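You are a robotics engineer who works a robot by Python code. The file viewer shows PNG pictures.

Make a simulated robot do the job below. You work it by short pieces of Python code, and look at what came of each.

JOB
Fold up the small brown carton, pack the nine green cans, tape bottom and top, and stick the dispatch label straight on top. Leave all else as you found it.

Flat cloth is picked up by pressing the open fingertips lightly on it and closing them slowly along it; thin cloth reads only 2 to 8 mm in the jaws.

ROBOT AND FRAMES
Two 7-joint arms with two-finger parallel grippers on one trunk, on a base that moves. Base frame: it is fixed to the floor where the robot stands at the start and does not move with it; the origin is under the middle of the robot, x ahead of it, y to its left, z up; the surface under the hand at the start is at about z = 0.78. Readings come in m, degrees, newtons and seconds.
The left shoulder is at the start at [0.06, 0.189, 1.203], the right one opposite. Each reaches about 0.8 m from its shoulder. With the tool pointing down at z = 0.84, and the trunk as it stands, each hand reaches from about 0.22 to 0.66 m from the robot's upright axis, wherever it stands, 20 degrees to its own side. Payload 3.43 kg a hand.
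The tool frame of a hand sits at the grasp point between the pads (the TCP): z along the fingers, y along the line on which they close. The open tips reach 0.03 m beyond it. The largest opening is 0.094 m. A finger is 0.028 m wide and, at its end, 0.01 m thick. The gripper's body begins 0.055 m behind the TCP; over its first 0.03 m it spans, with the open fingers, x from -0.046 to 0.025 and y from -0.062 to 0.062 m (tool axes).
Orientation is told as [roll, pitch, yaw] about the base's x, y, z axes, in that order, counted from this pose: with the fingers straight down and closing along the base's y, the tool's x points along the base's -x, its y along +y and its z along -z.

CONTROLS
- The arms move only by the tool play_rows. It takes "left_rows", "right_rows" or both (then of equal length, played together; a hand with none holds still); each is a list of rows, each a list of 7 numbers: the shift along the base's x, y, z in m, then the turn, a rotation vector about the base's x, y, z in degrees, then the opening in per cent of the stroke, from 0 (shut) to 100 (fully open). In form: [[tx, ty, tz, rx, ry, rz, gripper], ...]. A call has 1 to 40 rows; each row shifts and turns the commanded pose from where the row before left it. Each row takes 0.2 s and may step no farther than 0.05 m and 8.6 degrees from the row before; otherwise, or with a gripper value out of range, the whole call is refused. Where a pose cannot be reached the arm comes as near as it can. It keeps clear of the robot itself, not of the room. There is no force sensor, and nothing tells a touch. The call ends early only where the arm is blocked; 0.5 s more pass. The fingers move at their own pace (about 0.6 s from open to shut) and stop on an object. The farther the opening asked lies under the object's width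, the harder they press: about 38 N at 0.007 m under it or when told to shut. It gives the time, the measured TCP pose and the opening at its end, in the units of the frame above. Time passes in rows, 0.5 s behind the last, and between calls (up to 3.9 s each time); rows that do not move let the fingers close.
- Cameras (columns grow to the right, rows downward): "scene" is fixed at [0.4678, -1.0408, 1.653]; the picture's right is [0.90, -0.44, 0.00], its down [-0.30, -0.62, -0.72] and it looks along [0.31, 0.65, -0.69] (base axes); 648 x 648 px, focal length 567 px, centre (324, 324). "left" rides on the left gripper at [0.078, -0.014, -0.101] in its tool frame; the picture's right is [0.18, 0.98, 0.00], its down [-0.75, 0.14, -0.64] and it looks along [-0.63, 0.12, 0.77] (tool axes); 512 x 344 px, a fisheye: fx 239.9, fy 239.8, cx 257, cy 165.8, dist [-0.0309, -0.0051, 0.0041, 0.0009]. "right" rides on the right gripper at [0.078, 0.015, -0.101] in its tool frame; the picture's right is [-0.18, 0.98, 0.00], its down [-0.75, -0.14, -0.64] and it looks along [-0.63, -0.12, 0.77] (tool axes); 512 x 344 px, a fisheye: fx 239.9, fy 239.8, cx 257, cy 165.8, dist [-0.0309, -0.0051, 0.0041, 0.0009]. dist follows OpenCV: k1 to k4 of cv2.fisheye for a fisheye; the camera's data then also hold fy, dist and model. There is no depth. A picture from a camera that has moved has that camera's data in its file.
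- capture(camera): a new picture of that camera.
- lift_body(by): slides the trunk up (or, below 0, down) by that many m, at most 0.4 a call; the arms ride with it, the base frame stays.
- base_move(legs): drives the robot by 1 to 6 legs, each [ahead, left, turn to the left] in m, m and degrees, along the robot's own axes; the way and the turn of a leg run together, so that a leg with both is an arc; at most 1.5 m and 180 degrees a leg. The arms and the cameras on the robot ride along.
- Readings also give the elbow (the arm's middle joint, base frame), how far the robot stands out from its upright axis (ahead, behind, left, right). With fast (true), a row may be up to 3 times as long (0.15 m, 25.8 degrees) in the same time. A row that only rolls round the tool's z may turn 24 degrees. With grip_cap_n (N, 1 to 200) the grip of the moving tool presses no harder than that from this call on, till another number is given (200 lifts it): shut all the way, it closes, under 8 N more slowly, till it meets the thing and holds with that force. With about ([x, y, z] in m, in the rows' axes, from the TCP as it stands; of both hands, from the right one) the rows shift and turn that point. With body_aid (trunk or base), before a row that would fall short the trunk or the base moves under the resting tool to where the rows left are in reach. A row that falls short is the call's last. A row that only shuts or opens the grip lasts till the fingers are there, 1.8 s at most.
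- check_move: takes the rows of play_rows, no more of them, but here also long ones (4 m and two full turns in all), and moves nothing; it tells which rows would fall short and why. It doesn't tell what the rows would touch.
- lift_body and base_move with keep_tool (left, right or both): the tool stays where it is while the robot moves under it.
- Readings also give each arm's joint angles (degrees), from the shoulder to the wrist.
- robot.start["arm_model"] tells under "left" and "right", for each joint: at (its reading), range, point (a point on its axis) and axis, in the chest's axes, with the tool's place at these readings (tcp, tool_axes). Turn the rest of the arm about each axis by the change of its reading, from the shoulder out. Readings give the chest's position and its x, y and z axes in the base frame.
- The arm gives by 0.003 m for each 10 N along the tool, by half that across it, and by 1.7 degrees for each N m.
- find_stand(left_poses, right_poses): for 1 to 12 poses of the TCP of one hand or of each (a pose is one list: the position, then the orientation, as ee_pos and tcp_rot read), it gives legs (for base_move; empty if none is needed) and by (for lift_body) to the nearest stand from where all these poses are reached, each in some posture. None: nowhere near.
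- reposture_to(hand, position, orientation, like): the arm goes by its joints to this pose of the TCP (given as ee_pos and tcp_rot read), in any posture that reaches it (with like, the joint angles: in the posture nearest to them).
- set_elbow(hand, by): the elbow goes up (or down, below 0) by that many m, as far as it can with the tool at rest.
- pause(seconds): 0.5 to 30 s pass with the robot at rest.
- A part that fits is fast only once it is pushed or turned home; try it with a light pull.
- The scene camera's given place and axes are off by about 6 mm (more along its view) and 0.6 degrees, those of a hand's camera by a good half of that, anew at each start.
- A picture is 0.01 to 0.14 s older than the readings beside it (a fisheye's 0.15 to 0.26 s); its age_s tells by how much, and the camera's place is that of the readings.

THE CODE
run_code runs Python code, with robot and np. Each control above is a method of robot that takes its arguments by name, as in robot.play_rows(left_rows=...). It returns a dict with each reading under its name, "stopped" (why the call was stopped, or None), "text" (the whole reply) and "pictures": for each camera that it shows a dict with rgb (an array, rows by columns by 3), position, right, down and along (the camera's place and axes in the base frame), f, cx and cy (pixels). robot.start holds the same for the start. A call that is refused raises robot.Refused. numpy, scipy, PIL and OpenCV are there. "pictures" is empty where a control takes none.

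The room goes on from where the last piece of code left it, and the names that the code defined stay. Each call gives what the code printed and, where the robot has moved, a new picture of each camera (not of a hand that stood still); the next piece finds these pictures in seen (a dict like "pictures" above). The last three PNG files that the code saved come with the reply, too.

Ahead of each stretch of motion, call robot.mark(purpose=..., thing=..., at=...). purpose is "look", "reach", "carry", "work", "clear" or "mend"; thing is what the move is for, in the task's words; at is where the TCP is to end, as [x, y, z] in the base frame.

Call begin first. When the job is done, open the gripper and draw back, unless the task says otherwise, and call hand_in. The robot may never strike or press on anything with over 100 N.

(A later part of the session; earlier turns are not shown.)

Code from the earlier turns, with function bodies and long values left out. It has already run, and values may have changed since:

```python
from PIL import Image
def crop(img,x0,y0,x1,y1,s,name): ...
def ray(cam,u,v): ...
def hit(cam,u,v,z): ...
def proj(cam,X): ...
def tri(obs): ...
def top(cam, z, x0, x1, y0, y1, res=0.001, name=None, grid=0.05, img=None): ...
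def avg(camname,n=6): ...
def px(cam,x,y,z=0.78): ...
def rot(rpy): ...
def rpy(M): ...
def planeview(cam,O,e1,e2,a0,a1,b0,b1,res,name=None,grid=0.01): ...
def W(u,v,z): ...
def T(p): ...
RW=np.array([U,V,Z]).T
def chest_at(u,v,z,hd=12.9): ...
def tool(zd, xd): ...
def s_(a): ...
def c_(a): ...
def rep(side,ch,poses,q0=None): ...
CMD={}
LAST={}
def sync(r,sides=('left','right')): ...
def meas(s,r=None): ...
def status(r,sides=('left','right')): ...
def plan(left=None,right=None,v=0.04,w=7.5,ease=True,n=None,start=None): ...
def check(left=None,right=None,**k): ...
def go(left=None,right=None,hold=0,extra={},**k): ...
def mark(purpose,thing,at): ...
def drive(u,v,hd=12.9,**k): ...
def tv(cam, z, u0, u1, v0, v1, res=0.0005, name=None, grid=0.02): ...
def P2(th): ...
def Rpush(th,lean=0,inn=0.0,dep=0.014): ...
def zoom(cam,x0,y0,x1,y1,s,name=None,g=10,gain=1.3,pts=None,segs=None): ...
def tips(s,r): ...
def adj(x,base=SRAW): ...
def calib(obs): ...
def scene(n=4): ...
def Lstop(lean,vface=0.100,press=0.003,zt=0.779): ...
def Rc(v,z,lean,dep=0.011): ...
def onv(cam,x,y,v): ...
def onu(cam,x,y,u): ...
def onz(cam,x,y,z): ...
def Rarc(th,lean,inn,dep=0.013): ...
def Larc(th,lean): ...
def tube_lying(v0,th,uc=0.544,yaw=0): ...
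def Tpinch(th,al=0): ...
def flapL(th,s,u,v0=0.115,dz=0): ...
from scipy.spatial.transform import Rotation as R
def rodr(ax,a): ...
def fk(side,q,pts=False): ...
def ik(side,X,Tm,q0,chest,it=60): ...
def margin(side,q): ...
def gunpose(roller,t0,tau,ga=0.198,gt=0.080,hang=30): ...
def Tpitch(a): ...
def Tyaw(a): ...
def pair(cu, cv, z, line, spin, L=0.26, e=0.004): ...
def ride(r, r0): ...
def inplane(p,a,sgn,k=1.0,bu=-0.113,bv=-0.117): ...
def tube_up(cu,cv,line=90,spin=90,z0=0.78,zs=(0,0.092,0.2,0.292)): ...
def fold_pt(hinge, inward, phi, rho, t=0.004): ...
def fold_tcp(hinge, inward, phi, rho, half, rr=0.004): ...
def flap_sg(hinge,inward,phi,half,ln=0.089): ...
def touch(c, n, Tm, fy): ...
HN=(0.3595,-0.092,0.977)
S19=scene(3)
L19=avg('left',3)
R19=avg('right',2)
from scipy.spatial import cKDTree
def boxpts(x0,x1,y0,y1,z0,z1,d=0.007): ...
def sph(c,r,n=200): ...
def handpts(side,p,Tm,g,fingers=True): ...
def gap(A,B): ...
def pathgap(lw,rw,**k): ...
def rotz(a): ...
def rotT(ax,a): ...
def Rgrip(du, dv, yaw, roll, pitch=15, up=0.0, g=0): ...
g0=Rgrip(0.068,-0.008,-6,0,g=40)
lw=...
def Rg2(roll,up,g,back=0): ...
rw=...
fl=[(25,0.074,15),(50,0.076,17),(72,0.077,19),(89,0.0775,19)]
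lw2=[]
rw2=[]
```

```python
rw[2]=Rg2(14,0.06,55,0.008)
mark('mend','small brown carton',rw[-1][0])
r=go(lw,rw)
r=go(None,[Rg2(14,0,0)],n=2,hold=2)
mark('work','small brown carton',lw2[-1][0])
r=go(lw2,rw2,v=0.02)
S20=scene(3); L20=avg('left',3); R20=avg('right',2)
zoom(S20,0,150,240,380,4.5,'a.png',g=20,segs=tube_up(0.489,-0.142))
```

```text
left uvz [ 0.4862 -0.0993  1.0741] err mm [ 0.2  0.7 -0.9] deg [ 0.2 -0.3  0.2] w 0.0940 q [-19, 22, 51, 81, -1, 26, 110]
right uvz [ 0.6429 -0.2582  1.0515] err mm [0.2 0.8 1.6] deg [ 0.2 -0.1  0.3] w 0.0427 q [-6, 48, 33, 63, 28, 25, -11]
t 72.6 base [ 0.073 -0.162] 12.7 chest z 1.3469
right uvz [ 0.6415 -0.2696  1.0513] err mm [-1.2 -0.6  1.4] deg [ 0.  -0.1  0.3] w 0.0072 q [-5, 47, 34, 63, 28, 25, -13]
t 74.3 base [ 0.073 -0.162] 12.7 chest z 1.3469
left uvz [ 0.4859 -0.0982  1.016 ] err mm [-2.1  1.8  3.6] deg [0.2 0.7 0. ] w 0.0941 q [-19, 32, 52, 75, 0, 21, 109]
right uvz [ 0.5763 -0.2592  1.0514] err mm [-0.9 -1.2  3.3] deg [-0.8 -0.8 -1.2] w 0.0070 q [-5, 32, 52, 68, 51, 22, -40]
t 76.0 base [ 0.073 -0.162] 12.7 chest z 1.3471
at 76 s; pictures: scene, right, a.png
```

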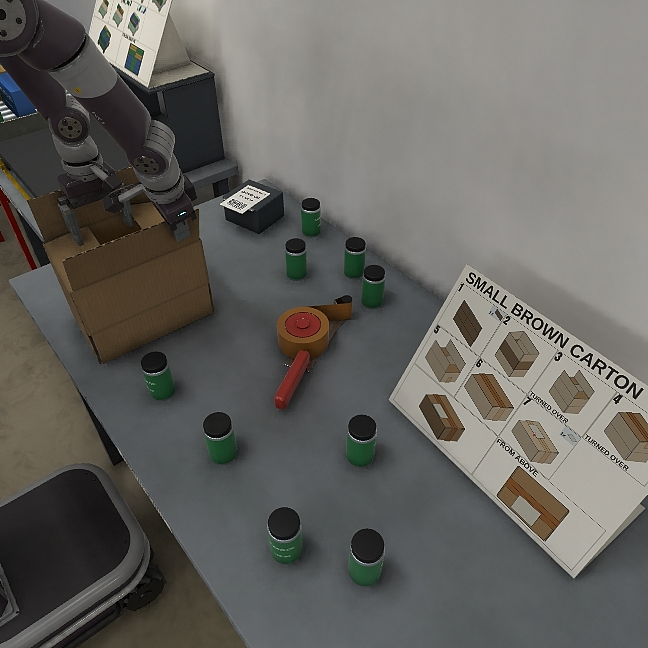

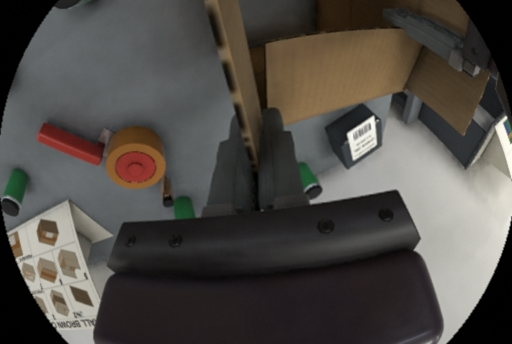

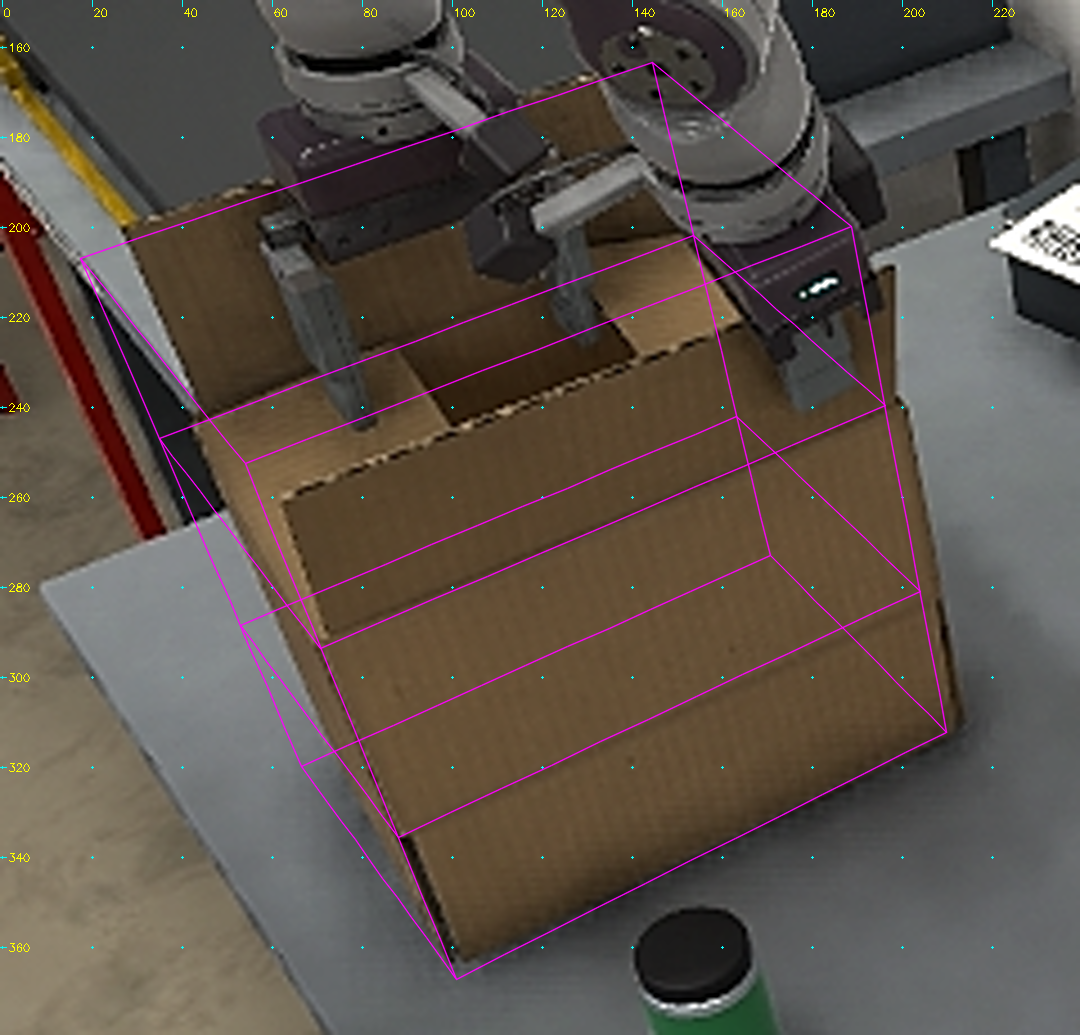

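```python
Image.fromarray(np.hstack([tv(L20,0.981,0.33,0.67,-0.28,0.0,0.0005),tv(R20,0.981,0.33,0.67,-0.28,0.0,0.0005)])).save('a.png')
zoom(L20,0,0,512,260,2.5,'b.png',g=20,gain=1.6)
for nm,p,z in [('near left hinge',(44,244.5),0.981),('near right hinge',(70.5,292),0.981),('far right hinge',(200.5,238.5),0.981),('near minor free left',(88,226.5),0.981),('left major near top',(29,199),1.072),('foot near right',(103,363),0.78),('foot far right',(213.5,309),0.78)]: print(nm,onz(S20,*p,z))
```

```text
near left hinge [ 0.3762 -0.0569  0.981 ]
near right hinge [ 0.3606 -0.2298  0.981 ]
far right hinge [ 0.6265 -0.2365  0.981 ]
near minor free left [ 0.4689 -0.0527  0.981 ]
left major near top [ 0.3857 -0.038   1.072 ]
foot near right [ 0.3676 -0.2251  0.78  ]
foot far right [ 0.6305 -0.2291  0.78  ]
at 76 s; pictures: a.png, b.png
```

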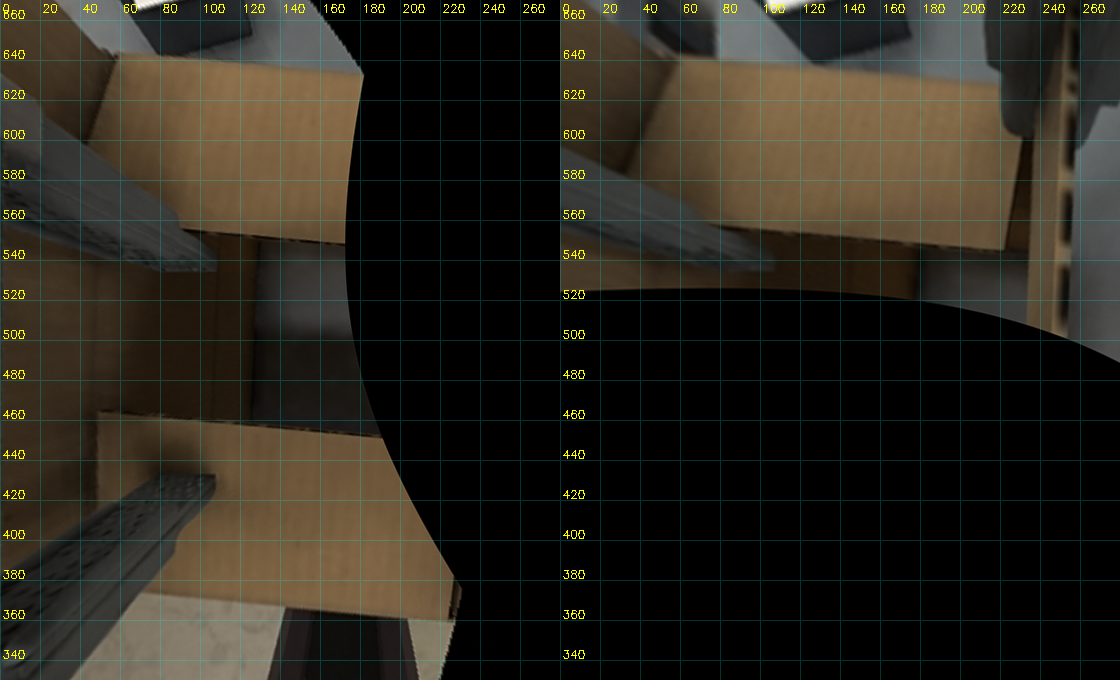

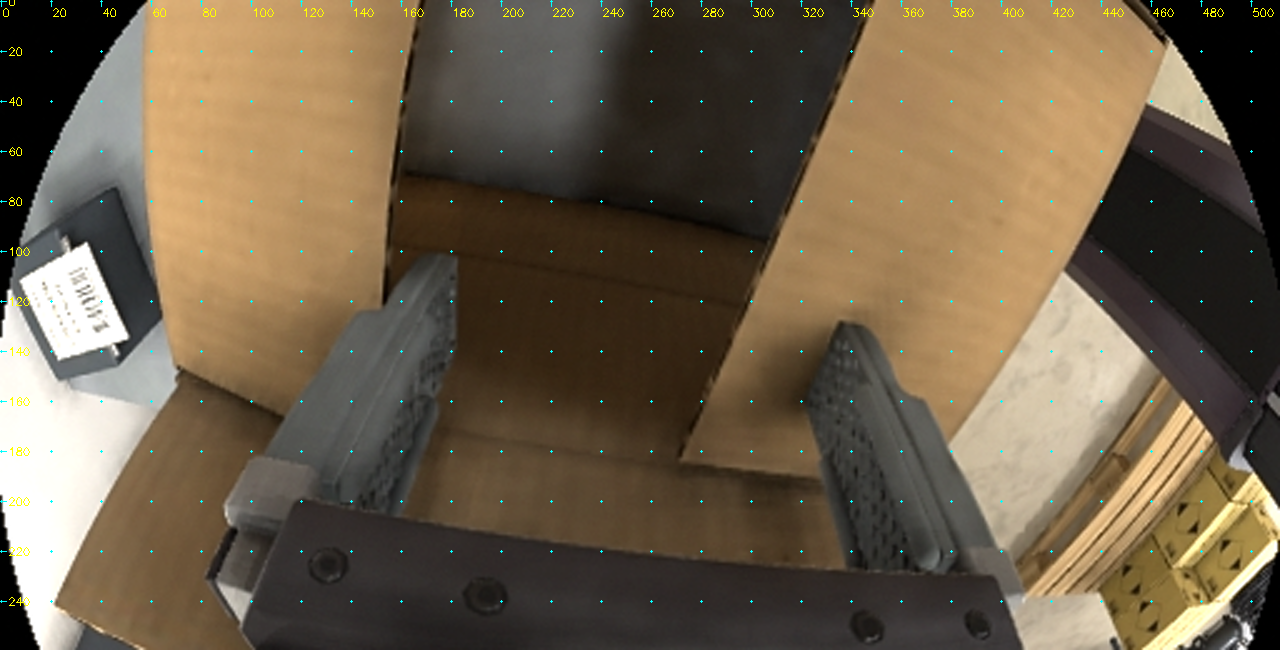

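```python
mark('work','small brown carton',(0.486,-0.10,1.011))
pr=CMD['right'][0].copy(); Tr=CMD['right'][1]
r=go([((0.489,-0.102,1.032),),((0.496,-0.102,1.034),),((0.496,-0.102,1.013),),((0.487,-0.102,1.011),)],
     [(pr+[-0.002,0,0],),(pr+[-0.012,0,0.001],),(pr+[-0.012,0,0.001],),(pr+[-0.012,0,0.001],)],v=0.012)
S21=scene(3); L21=avg('left',3); R21=avg('right',2)
Image.fromarray(np.hstack([tv(L21,0.981,0.33,0.67,-0.28,0.0,0.0005),tv(R21,0.981,0.33,0.67,-0.28,0.0,0.0005)])).save('a.png')
```

```text
left uvz [ 0.4853 -0.1     1.0123] err mm [-1.7  2.   1.3] deg [0.2 0.3 0.3] w 0.0929 q [-19, 33, 52, 75, 0, 20, 110]
right uvz [ 0.5649 -0.2585  1.0518] err mm [-0.3 -0.6  2.7] deg [-0.6 -0.1 -1.3] w 0.0080 q [-5, 29, 54, 70, 53, 21, -41]
t 77.9 base [ 0.073 -0.162] 12.7 chest z 1.3468
at 78 s; pictures: scene, right, a.png
```

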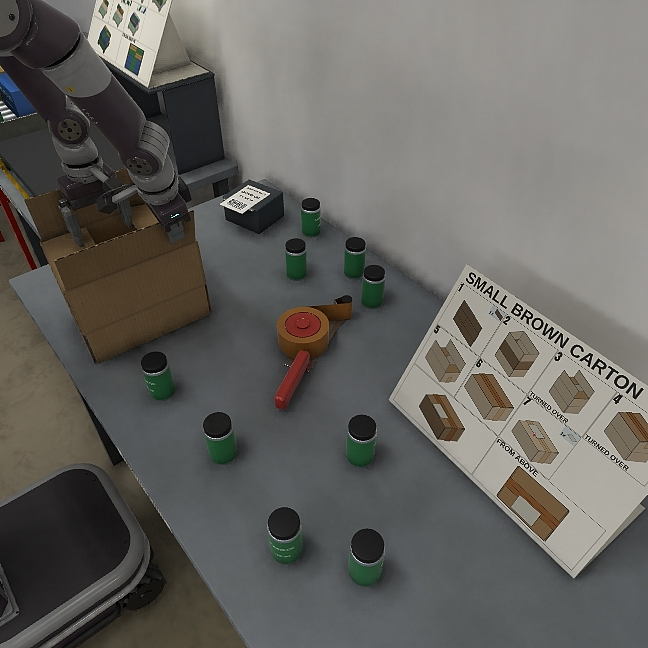

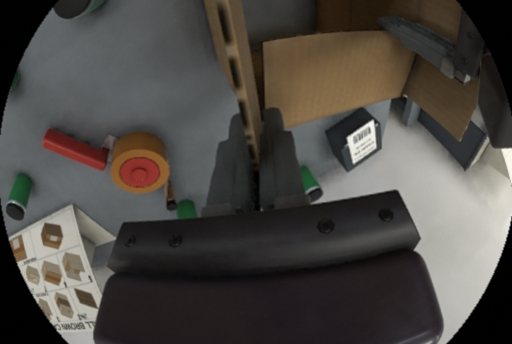

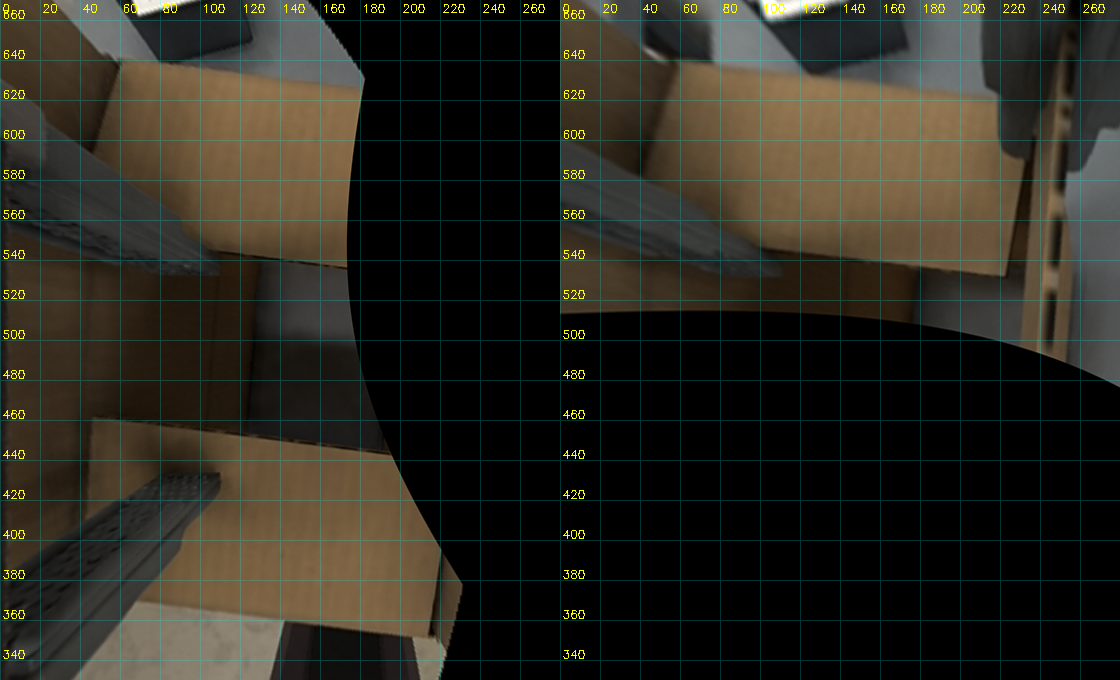

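```python
mark('mend','small brown carton',(0.486,-0.102,1.043))
pr=CMD['right'][0].copy()
r=go([((0.483,-0.102,1.025),),((0.483,-0.102,1.043),)],[(pr+[0,0,0.001],),(pr+[0,0,0.002],)],v=0.015)
S22=scene(3); L22=avg('left',3); R22=avg('right',2)
Image.fromarray(np.hstack([tv(L22,0.981,0.33,0.67,-0.28,0.0,0.0005),tv(R22,0.981,0.33,0.67,-0.28,0.0,0.0005)])).save('a.png')
zoom(S22,0,150,240,380,4,'b.png',g=20,segs=tube_up(0.485,-0.142))
```

```text
left uvz [ 0.4824 -0.1002  1.0418] err mm [-0.6  1.8 -1.2] deg [ 0.2 -0.1 -0. ] w 0.0933 q [-20, 27, 52, 79, -1, 22, 111]
right uvz [ 0.5637 -0.2577  1.0527] err mm [-1.5  0.3  1.6] deg [-0.  -0.1 -0.8] w 0.0071 q [-5, 28, 55, 70, 53, 22, -42]
t 79.1 base [ 0.073 -0.162] 12.7 chest z 1.3469
at 79 s; pictures: scene, left, a.png, b.png
```

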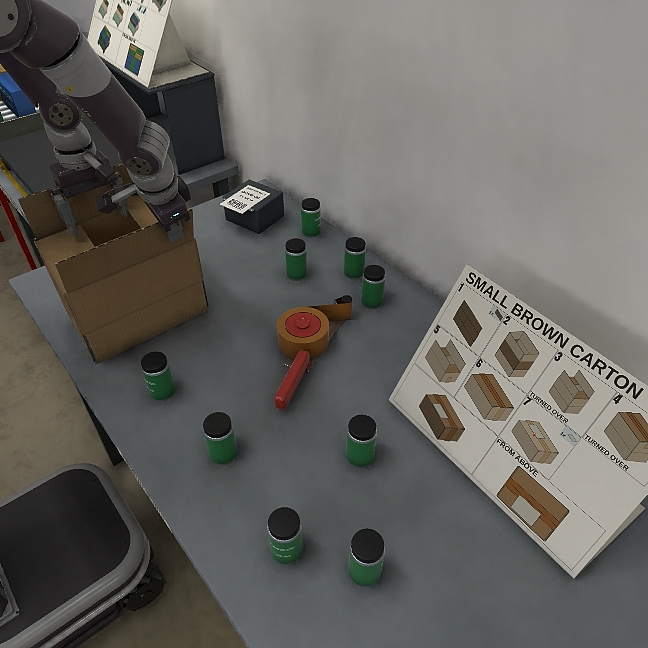

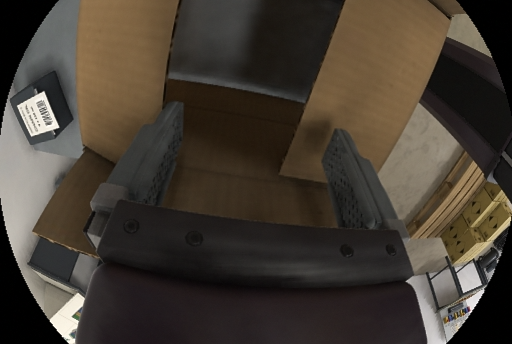

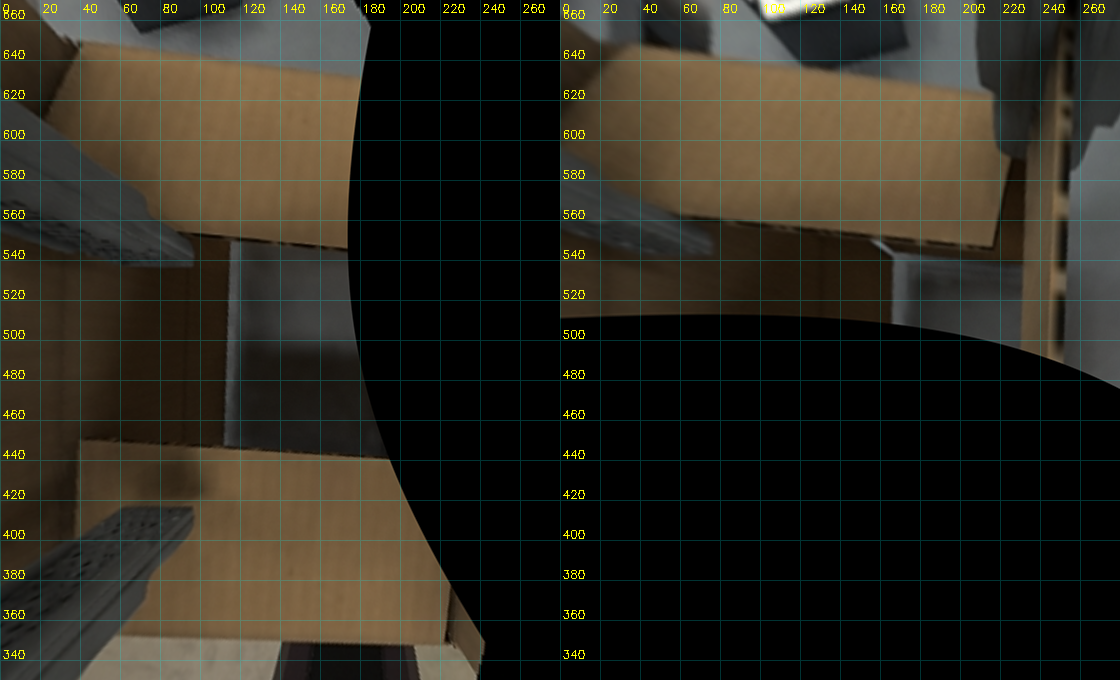

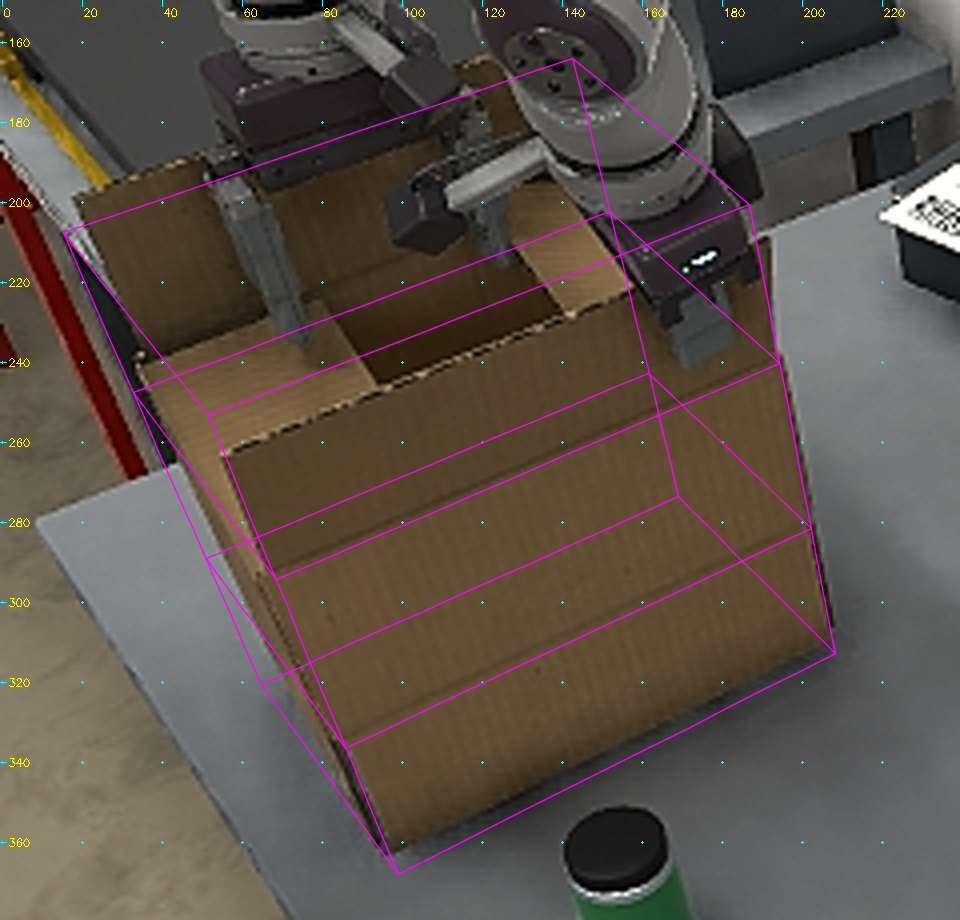

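```python
lw=[((0.469,-0.100,1.043),),((0.468,-0.100,1.052),)]
rw=[Rgrip(-0.012,0,0,16,pitch=11),Rgrip(-0.012,0,0,12,pitch=11)]
print(pathgap(lw,rw,v=0.015,w=3))
mark('mend','small brown carton',lw[-1][0])
r=go(lw,rw,v=0.015,w=3)
S23=scene(3); L23=avg('left',3); R23=avg('right',2)
Image.fromarray(np.hstack([tv(L23,0.981,0.33,0.67,-0.28,0.0,0.0005),tv(R23,0.981,0.33,0.67,-0.28,0.0,0.0005)])).save('a.png')
zoom(S23,0,150,240,380,4,'b.png',g=20,segs=tube_up(0.477,-0.142))
```

```text
[23, 25, 21, 19]
left uvz [ 0.4675 -0.0979  1.0504] err mm [-0.5  2.1 -1.6] deg [ 0.2 -0.2  0.2] w 0.0941 q [-20, 23, 53, 83, -1, 21, 112]
right uvz [ 0.5621 -0.2501  1.053 ] err mm [-2.9 -0.6  2.6] deg [ 0.5  0.7 -0.1] w 0.0070 q [-9, 33, 45, 77, 39, 17, -27]
t 80.5 base [ 0.073 -0.162] 12.7 chest z 1.347
at 80 s; pictures: scene, right, left, a.png, b.png
```

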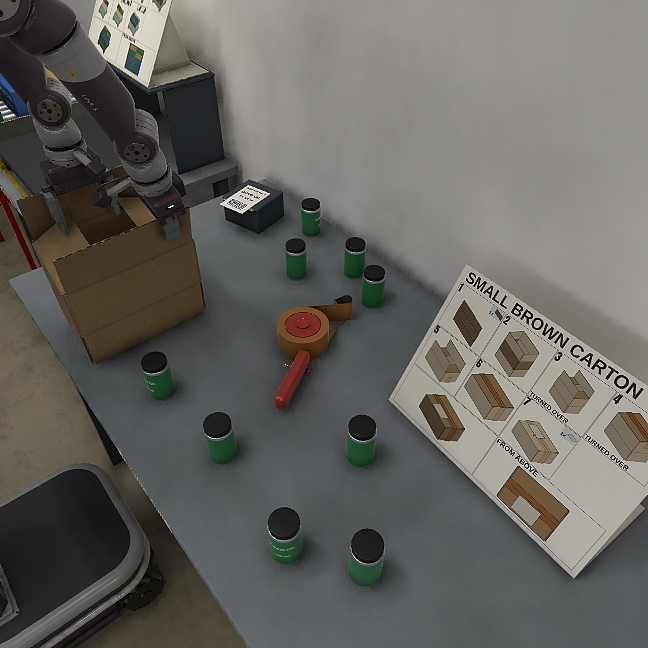

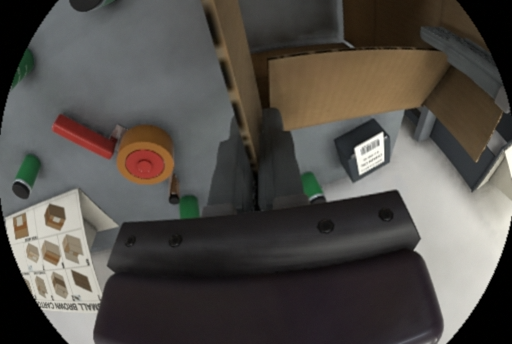

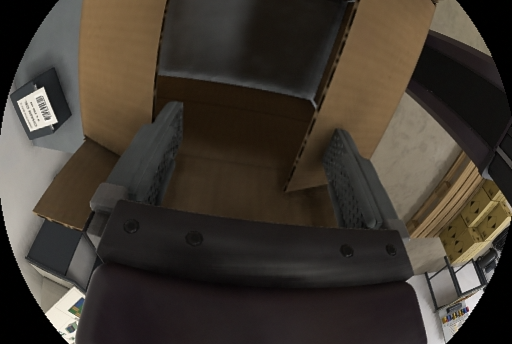

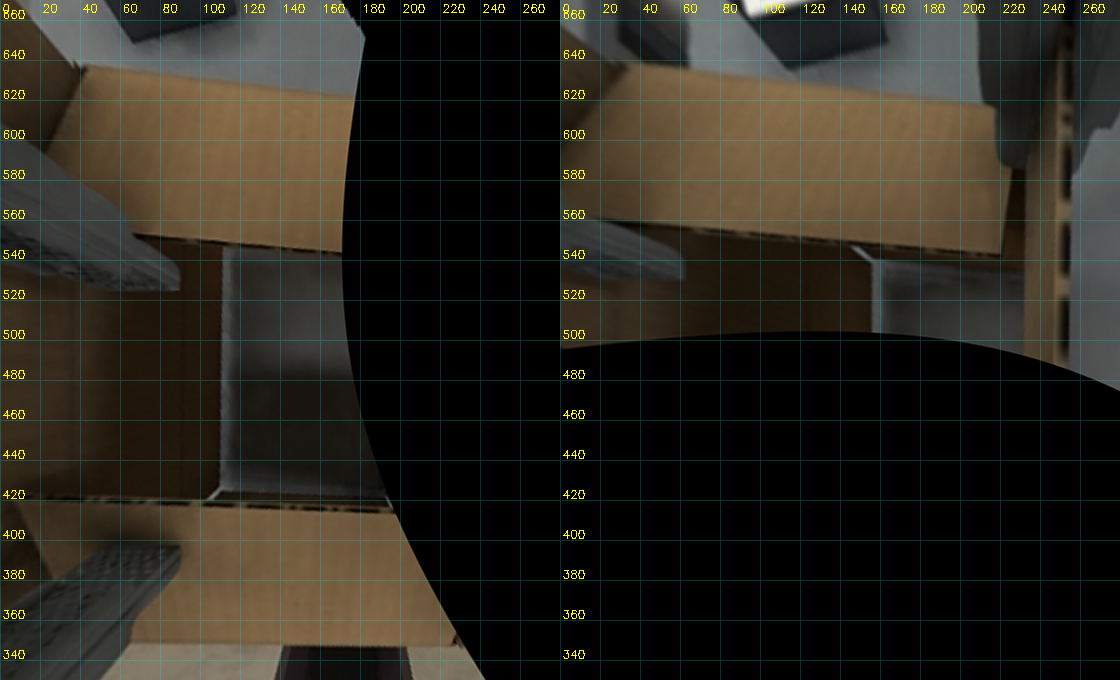

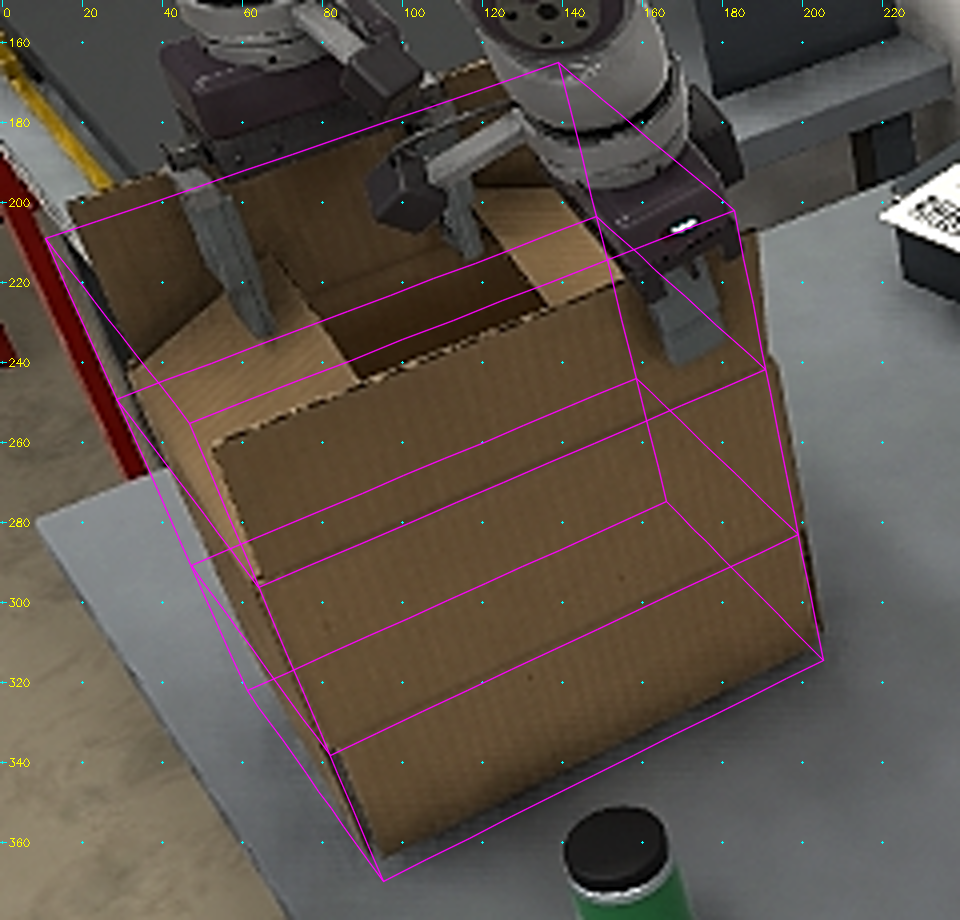

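```python
for nm,o in [('far minor free left',[(S23,117,198),(R23,449,57)]),('near minor free left',[(S23,68,213),(L23,286,192)]),('far hinge left',[(L23,84,138),(R23,424,104)]),('left major far top',[(L23,33,211),(R23,478,152)])]:
    X,e=tri(o); print(nm,T(X).round(4),e)
Image.fromarray(np.vstack([zoom(L23,0,0,512,240,2.4,g=20,gain=1.5),zoom(R23,0,0,512,200,2.4,g=20,gain=1.5)])).save('a.png')
```

```text
far minor free left [ 0.5277 -0.1029  1.0484] [array([0.1, 0.5]), array([1.1, 0.8])]
near minor free left [ 0.4385 -0.059   1.0308] [array([-0.8, -0.6]), array([-1. , -2.2])]
far hinge left [ 0.6153 -0.057   1.0032] [array([ 1.4, -0.2]), array([0.1, 1.3])]
left major far top [ 0.5977 -0.0705  1.0937] [array([ 4.4, -3.1]), array([1.3, 4.4])]
at 80 s; pictures: a.png
```

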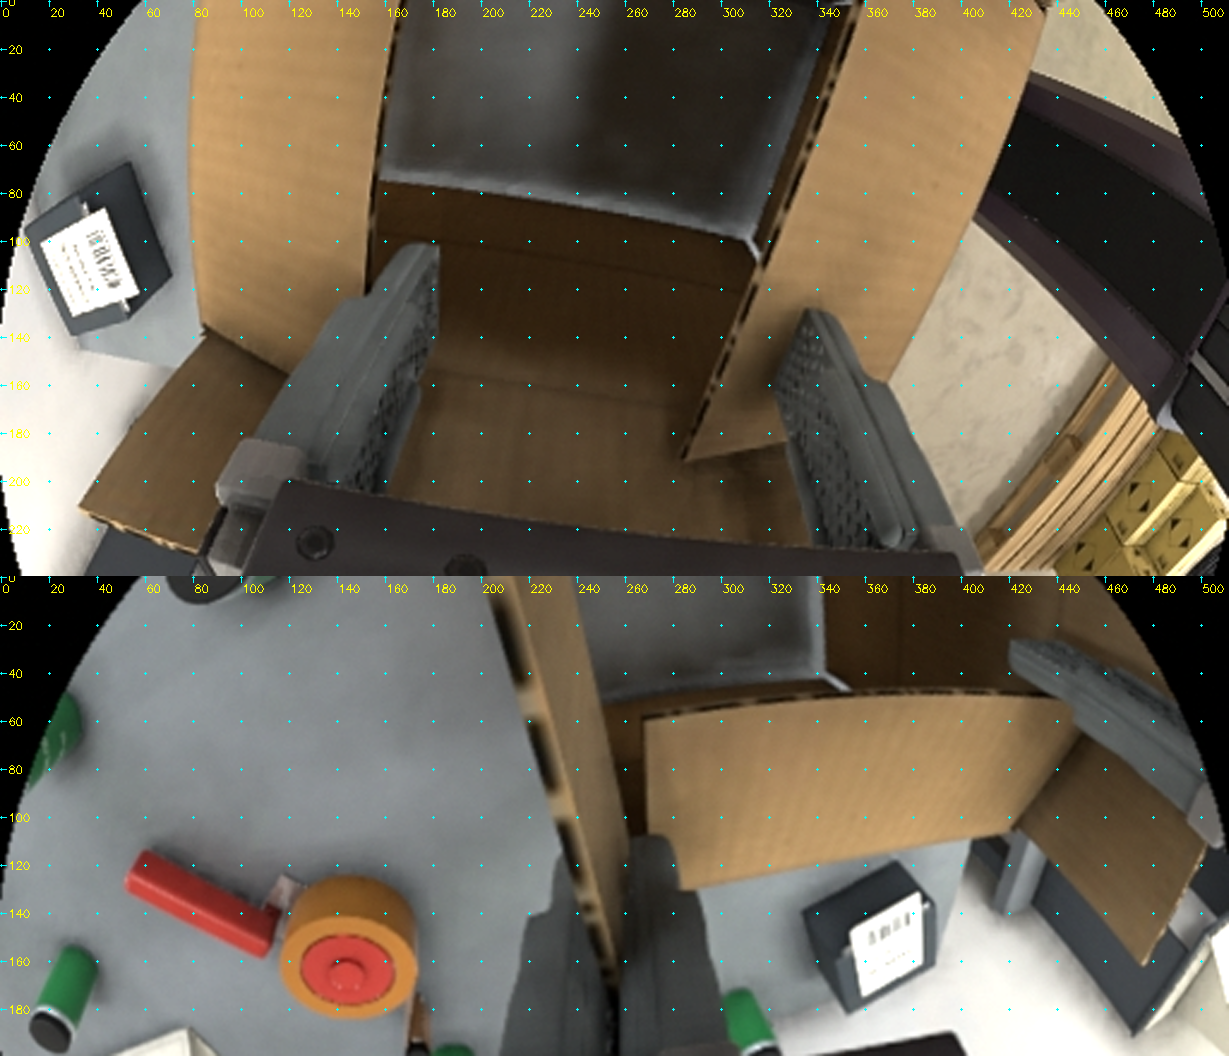

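```python
pr=CMD['right'][0].copy()
mark('mend','small brown carton',pr+[0,0,0.003])
r=go(None,[(pr+[0,0,0.008],),(pr+[0,0,0.008],),(pr+[0,0,0.004],)],n=4,ease=False)
S24=scene(3); L24=avg('left',3); R24=avg('right',2)
Image.fromarray(np.hstack([tv(L24,0.981,0.33,0.67,-0.28,0.0,0.0005),tv(R24,0.981,0.33,0.67,-0.28,0.0,0.0005)])).save('a.png')
zoom(S24,0,150,240,380,4,'b.png',g=20,segs=tube_up(0.477,-0.142))
```

```text
right uvz [ 0.562  -0.2505  1.0556] err mm [-3.  -1.   1.2] deg [-0.   0.2  0.1] w 0.0070 q [-9, 32, 45, 78, 39, 16, -26]
t 81.6 base [ 0.073 -0.162] 12.7 chest z 1.347
at 82 s; pictures: scene, right, a.png, b.png
```

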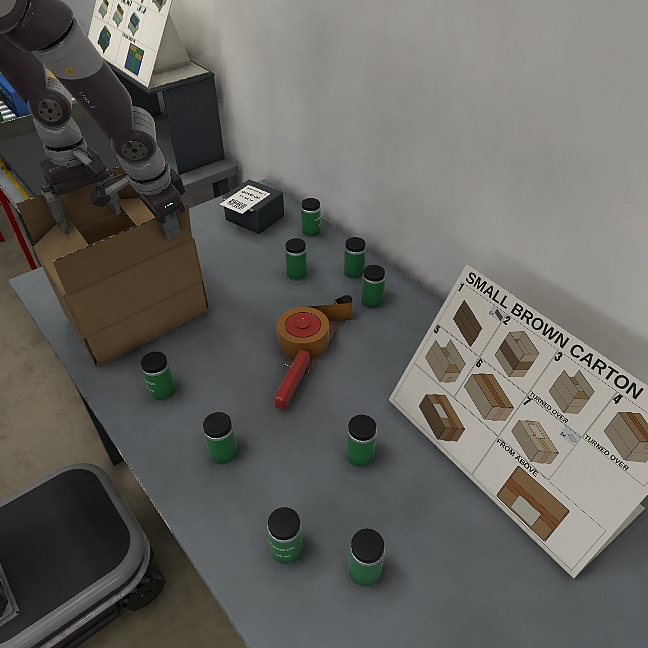

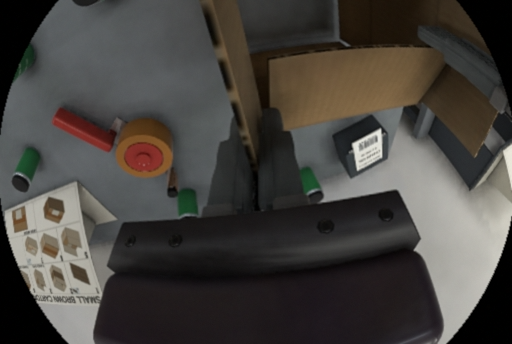

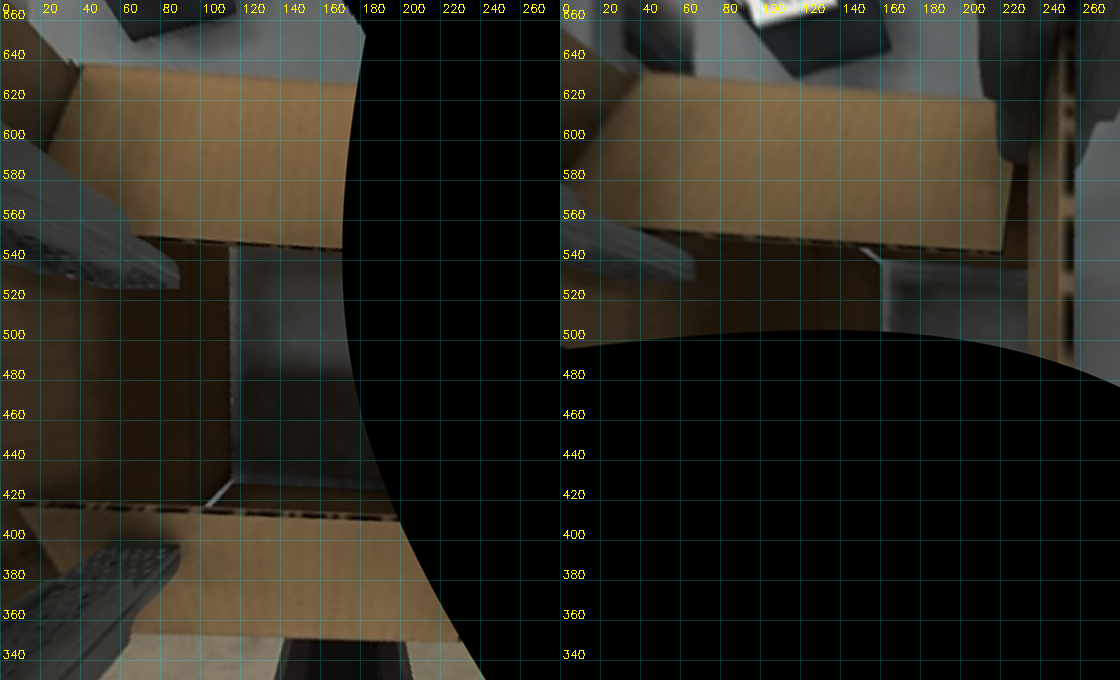

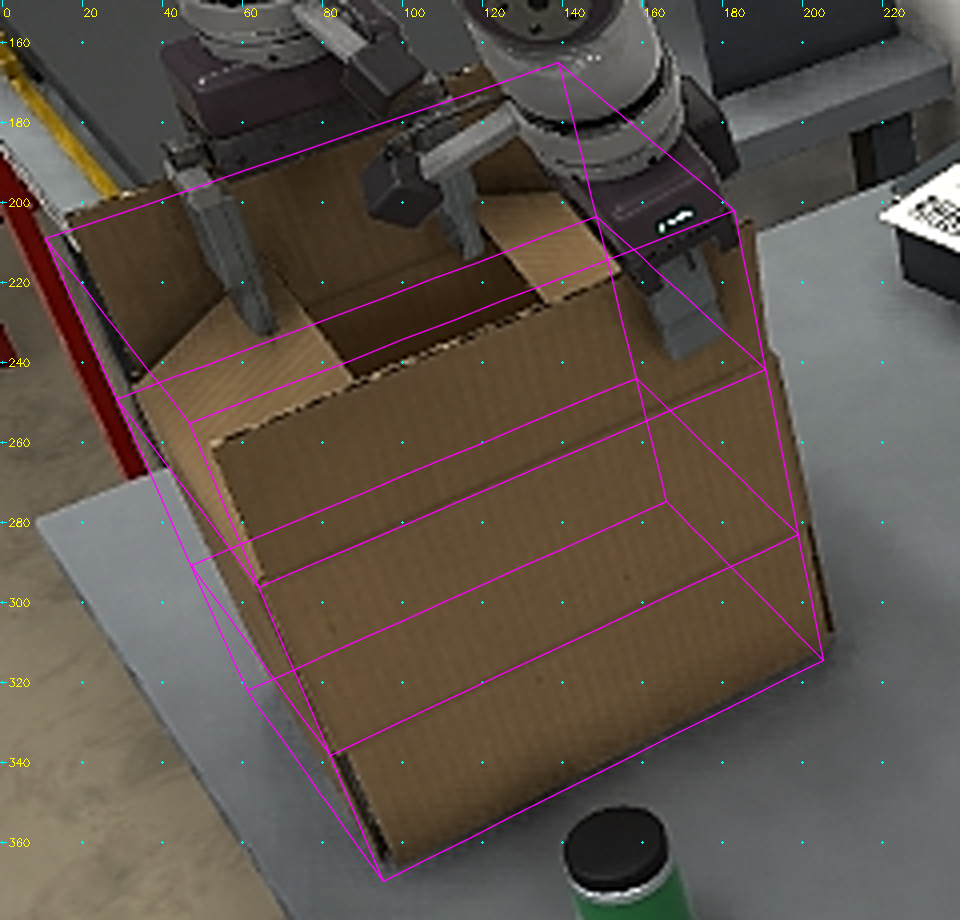

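```python
def Lmin(u,zn,pitch,v=-0.106):
    Tm=rotT((0,1,0),-pitch)@Tyaw(90); y=T(Tm[:,1]); z=T(Tm[:,2])
    ynear=y if y[0]<0 else -y
    return (np.array([u-0.052,v,zn])-0.052*ynear-0.03*z,Tm,100)
print(T(Lmin(0.47,1.0,12)[1][:,2]))
lw=[Lmin(0.470,1.008,12,-0.102),Lmin(0.486,1.003,13,-0.104),Lmin(0.486,0.992,7),Lmin(0.484,0.982,0)]
rw=[Rgrip(-0.012,0,0,a,pitch=11,up=b) for a,b in ((14,0.003),(17,0.002),(19,0.001),(20,0.001))]
print(pathgap(lw,rw,v=0.012,w=4)); check(lw,rw,v=0.012,w=4)
```

```text
[ 2.07911691e-01  1.06857262e-17 -9.78147601e-01]
[24, 29, 30, 31, 35, 30, 24, 18, 16]
9 rows: every row is in reach
at 82 s; pictures: scene
```

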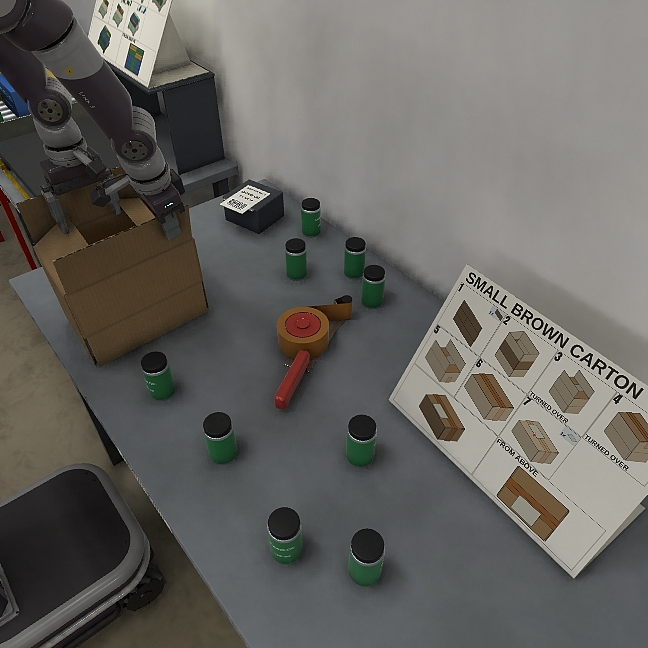

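```python
mark('work','small brown carton',lw[-1][0])
r=go(lw,rw,v=0.012,w=4)
S25=scene(3); L25=avg('left',3); R25=avg('right',2)
Image.fromarray(np.hstack([tv(L25,0.981,0.33,0.67,-0.28,0.0,0.0005),tv(R25,0.981,0.33,0.67,-0.28,0.0,0.0005)])).save('a.png')
zoom(S25,0,150,240,380,4,'b.png',g=20,segs=tube_up(0.48,-0.142))
```

```text
left uvz [ 0.4844 -0.1051  1.0122] err mm [0.4 0.9 0.2] deg [0.1 0.1 0.1] w 0.0940 q [-20, 35, 48, 79, 0, 18, 111]
right uvz [ 0.5618 -0.2604  1.0507] err mm [-3.2 -0.9  2.1] deg [-0.2  0.6 -0.2] w 0.0070 q [-4, 29, 55, 69, 53, 23, -43]
t 84.1 base [ 0.073 -0.162] 12.7 chest z 1.347
at 84 s; pictures: scene, right, left, a.png, b.png
```

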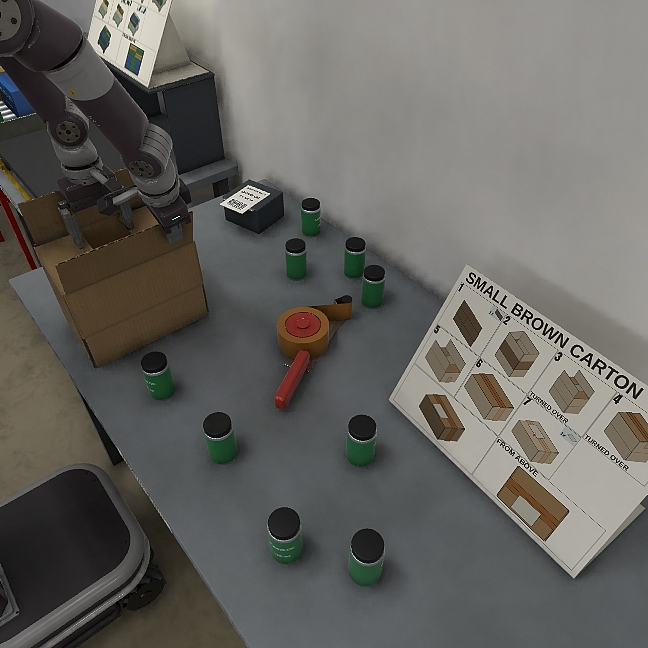

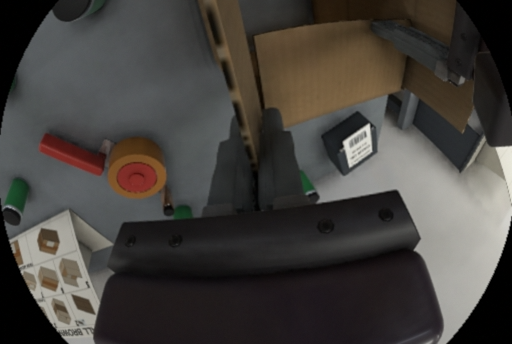

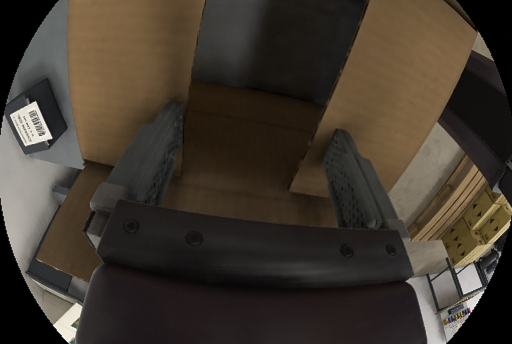

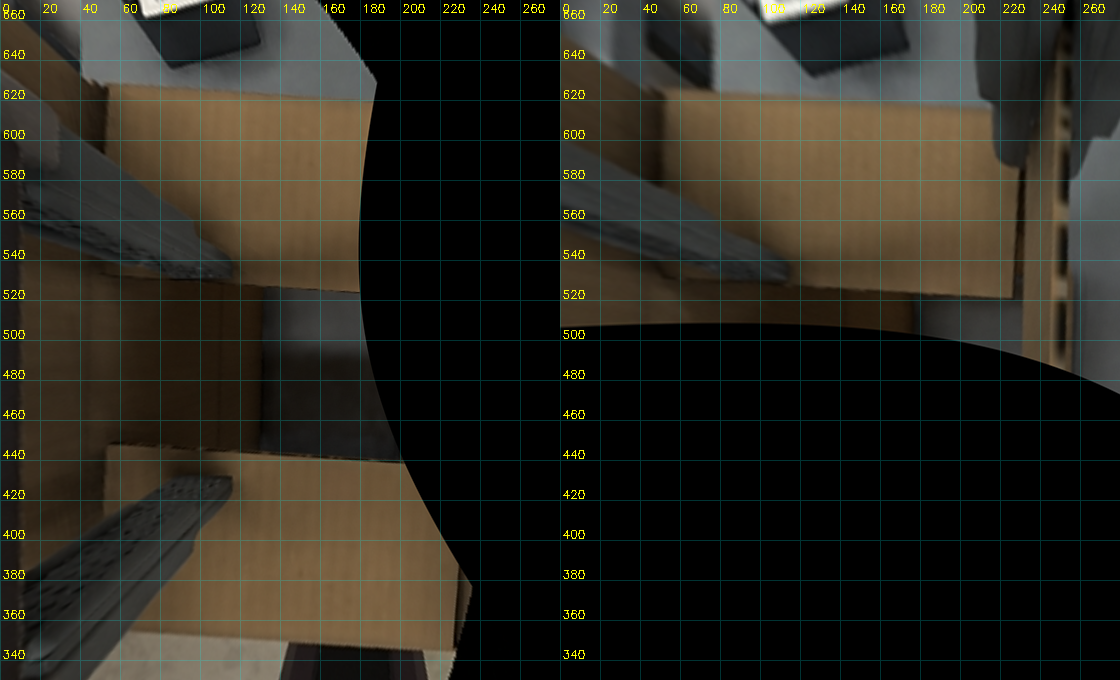

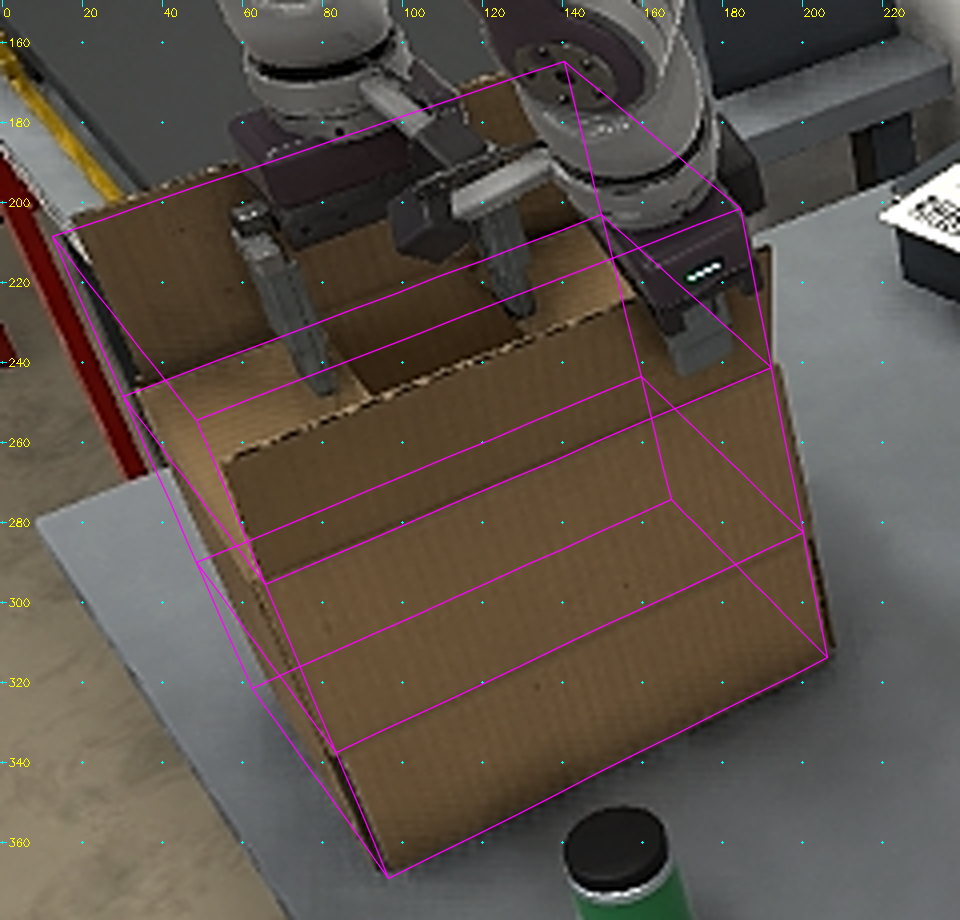

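```python
def Rmaj(phi,rho,lean,u=0.585,g=55,pitch=4,t=0.004,hv=-0.2315):
    Tm=rotT((1,0,0),lean)@tool((s_(pitch),0,-c_(pitch)),(-1,0,0))
    c,n=fold_pt((u,hv,0.980),(0,1,0),phi,rho,t)
    return (touch(c,n,Tm,-(0.047*g/100+0.005)),Tm,g)
rw0=[(CMD['right'][0]+[0.003,-0.002,0.006],None,45),Rmaj(-12,0.080,23,0.58,55,6)]
rw1=[Rmaj(0,0.078,26),Rmaj(15,0.070,29),Rmaj(32,0.063,32),Rmaj(50,0.059,34),Rmaj(70,0.058,35),Rmaj(88,0.058,35)]
print([x[0].round(3) for x in rw0+rw1])
print(pathgap(None,rw0+rw1,v=0.015,w=5)); check(None,rw0+rw1,v=0.015,w=5)
```

```text
[array([ 0.568, -0.261,  1.055]), array([ 0.577, -0.239,  1.093]), array([ 0.583, -0.225,  1.096]), array([ 0.583, -0.208,  1.088]), array([ 0.583, -0.193,  1.077]), array([ 0.583, -0.181,  1.064]), array([ 0.583, -0.17 ,  1.047]), array([ 0.583, -0.164,  1.031])]
[18, 20, 22, 26, 33, 39, 36, 27, 14, 3, 1, 0, 0]
13 rows: every row is in reach
at 84 s; pictures: scene
```

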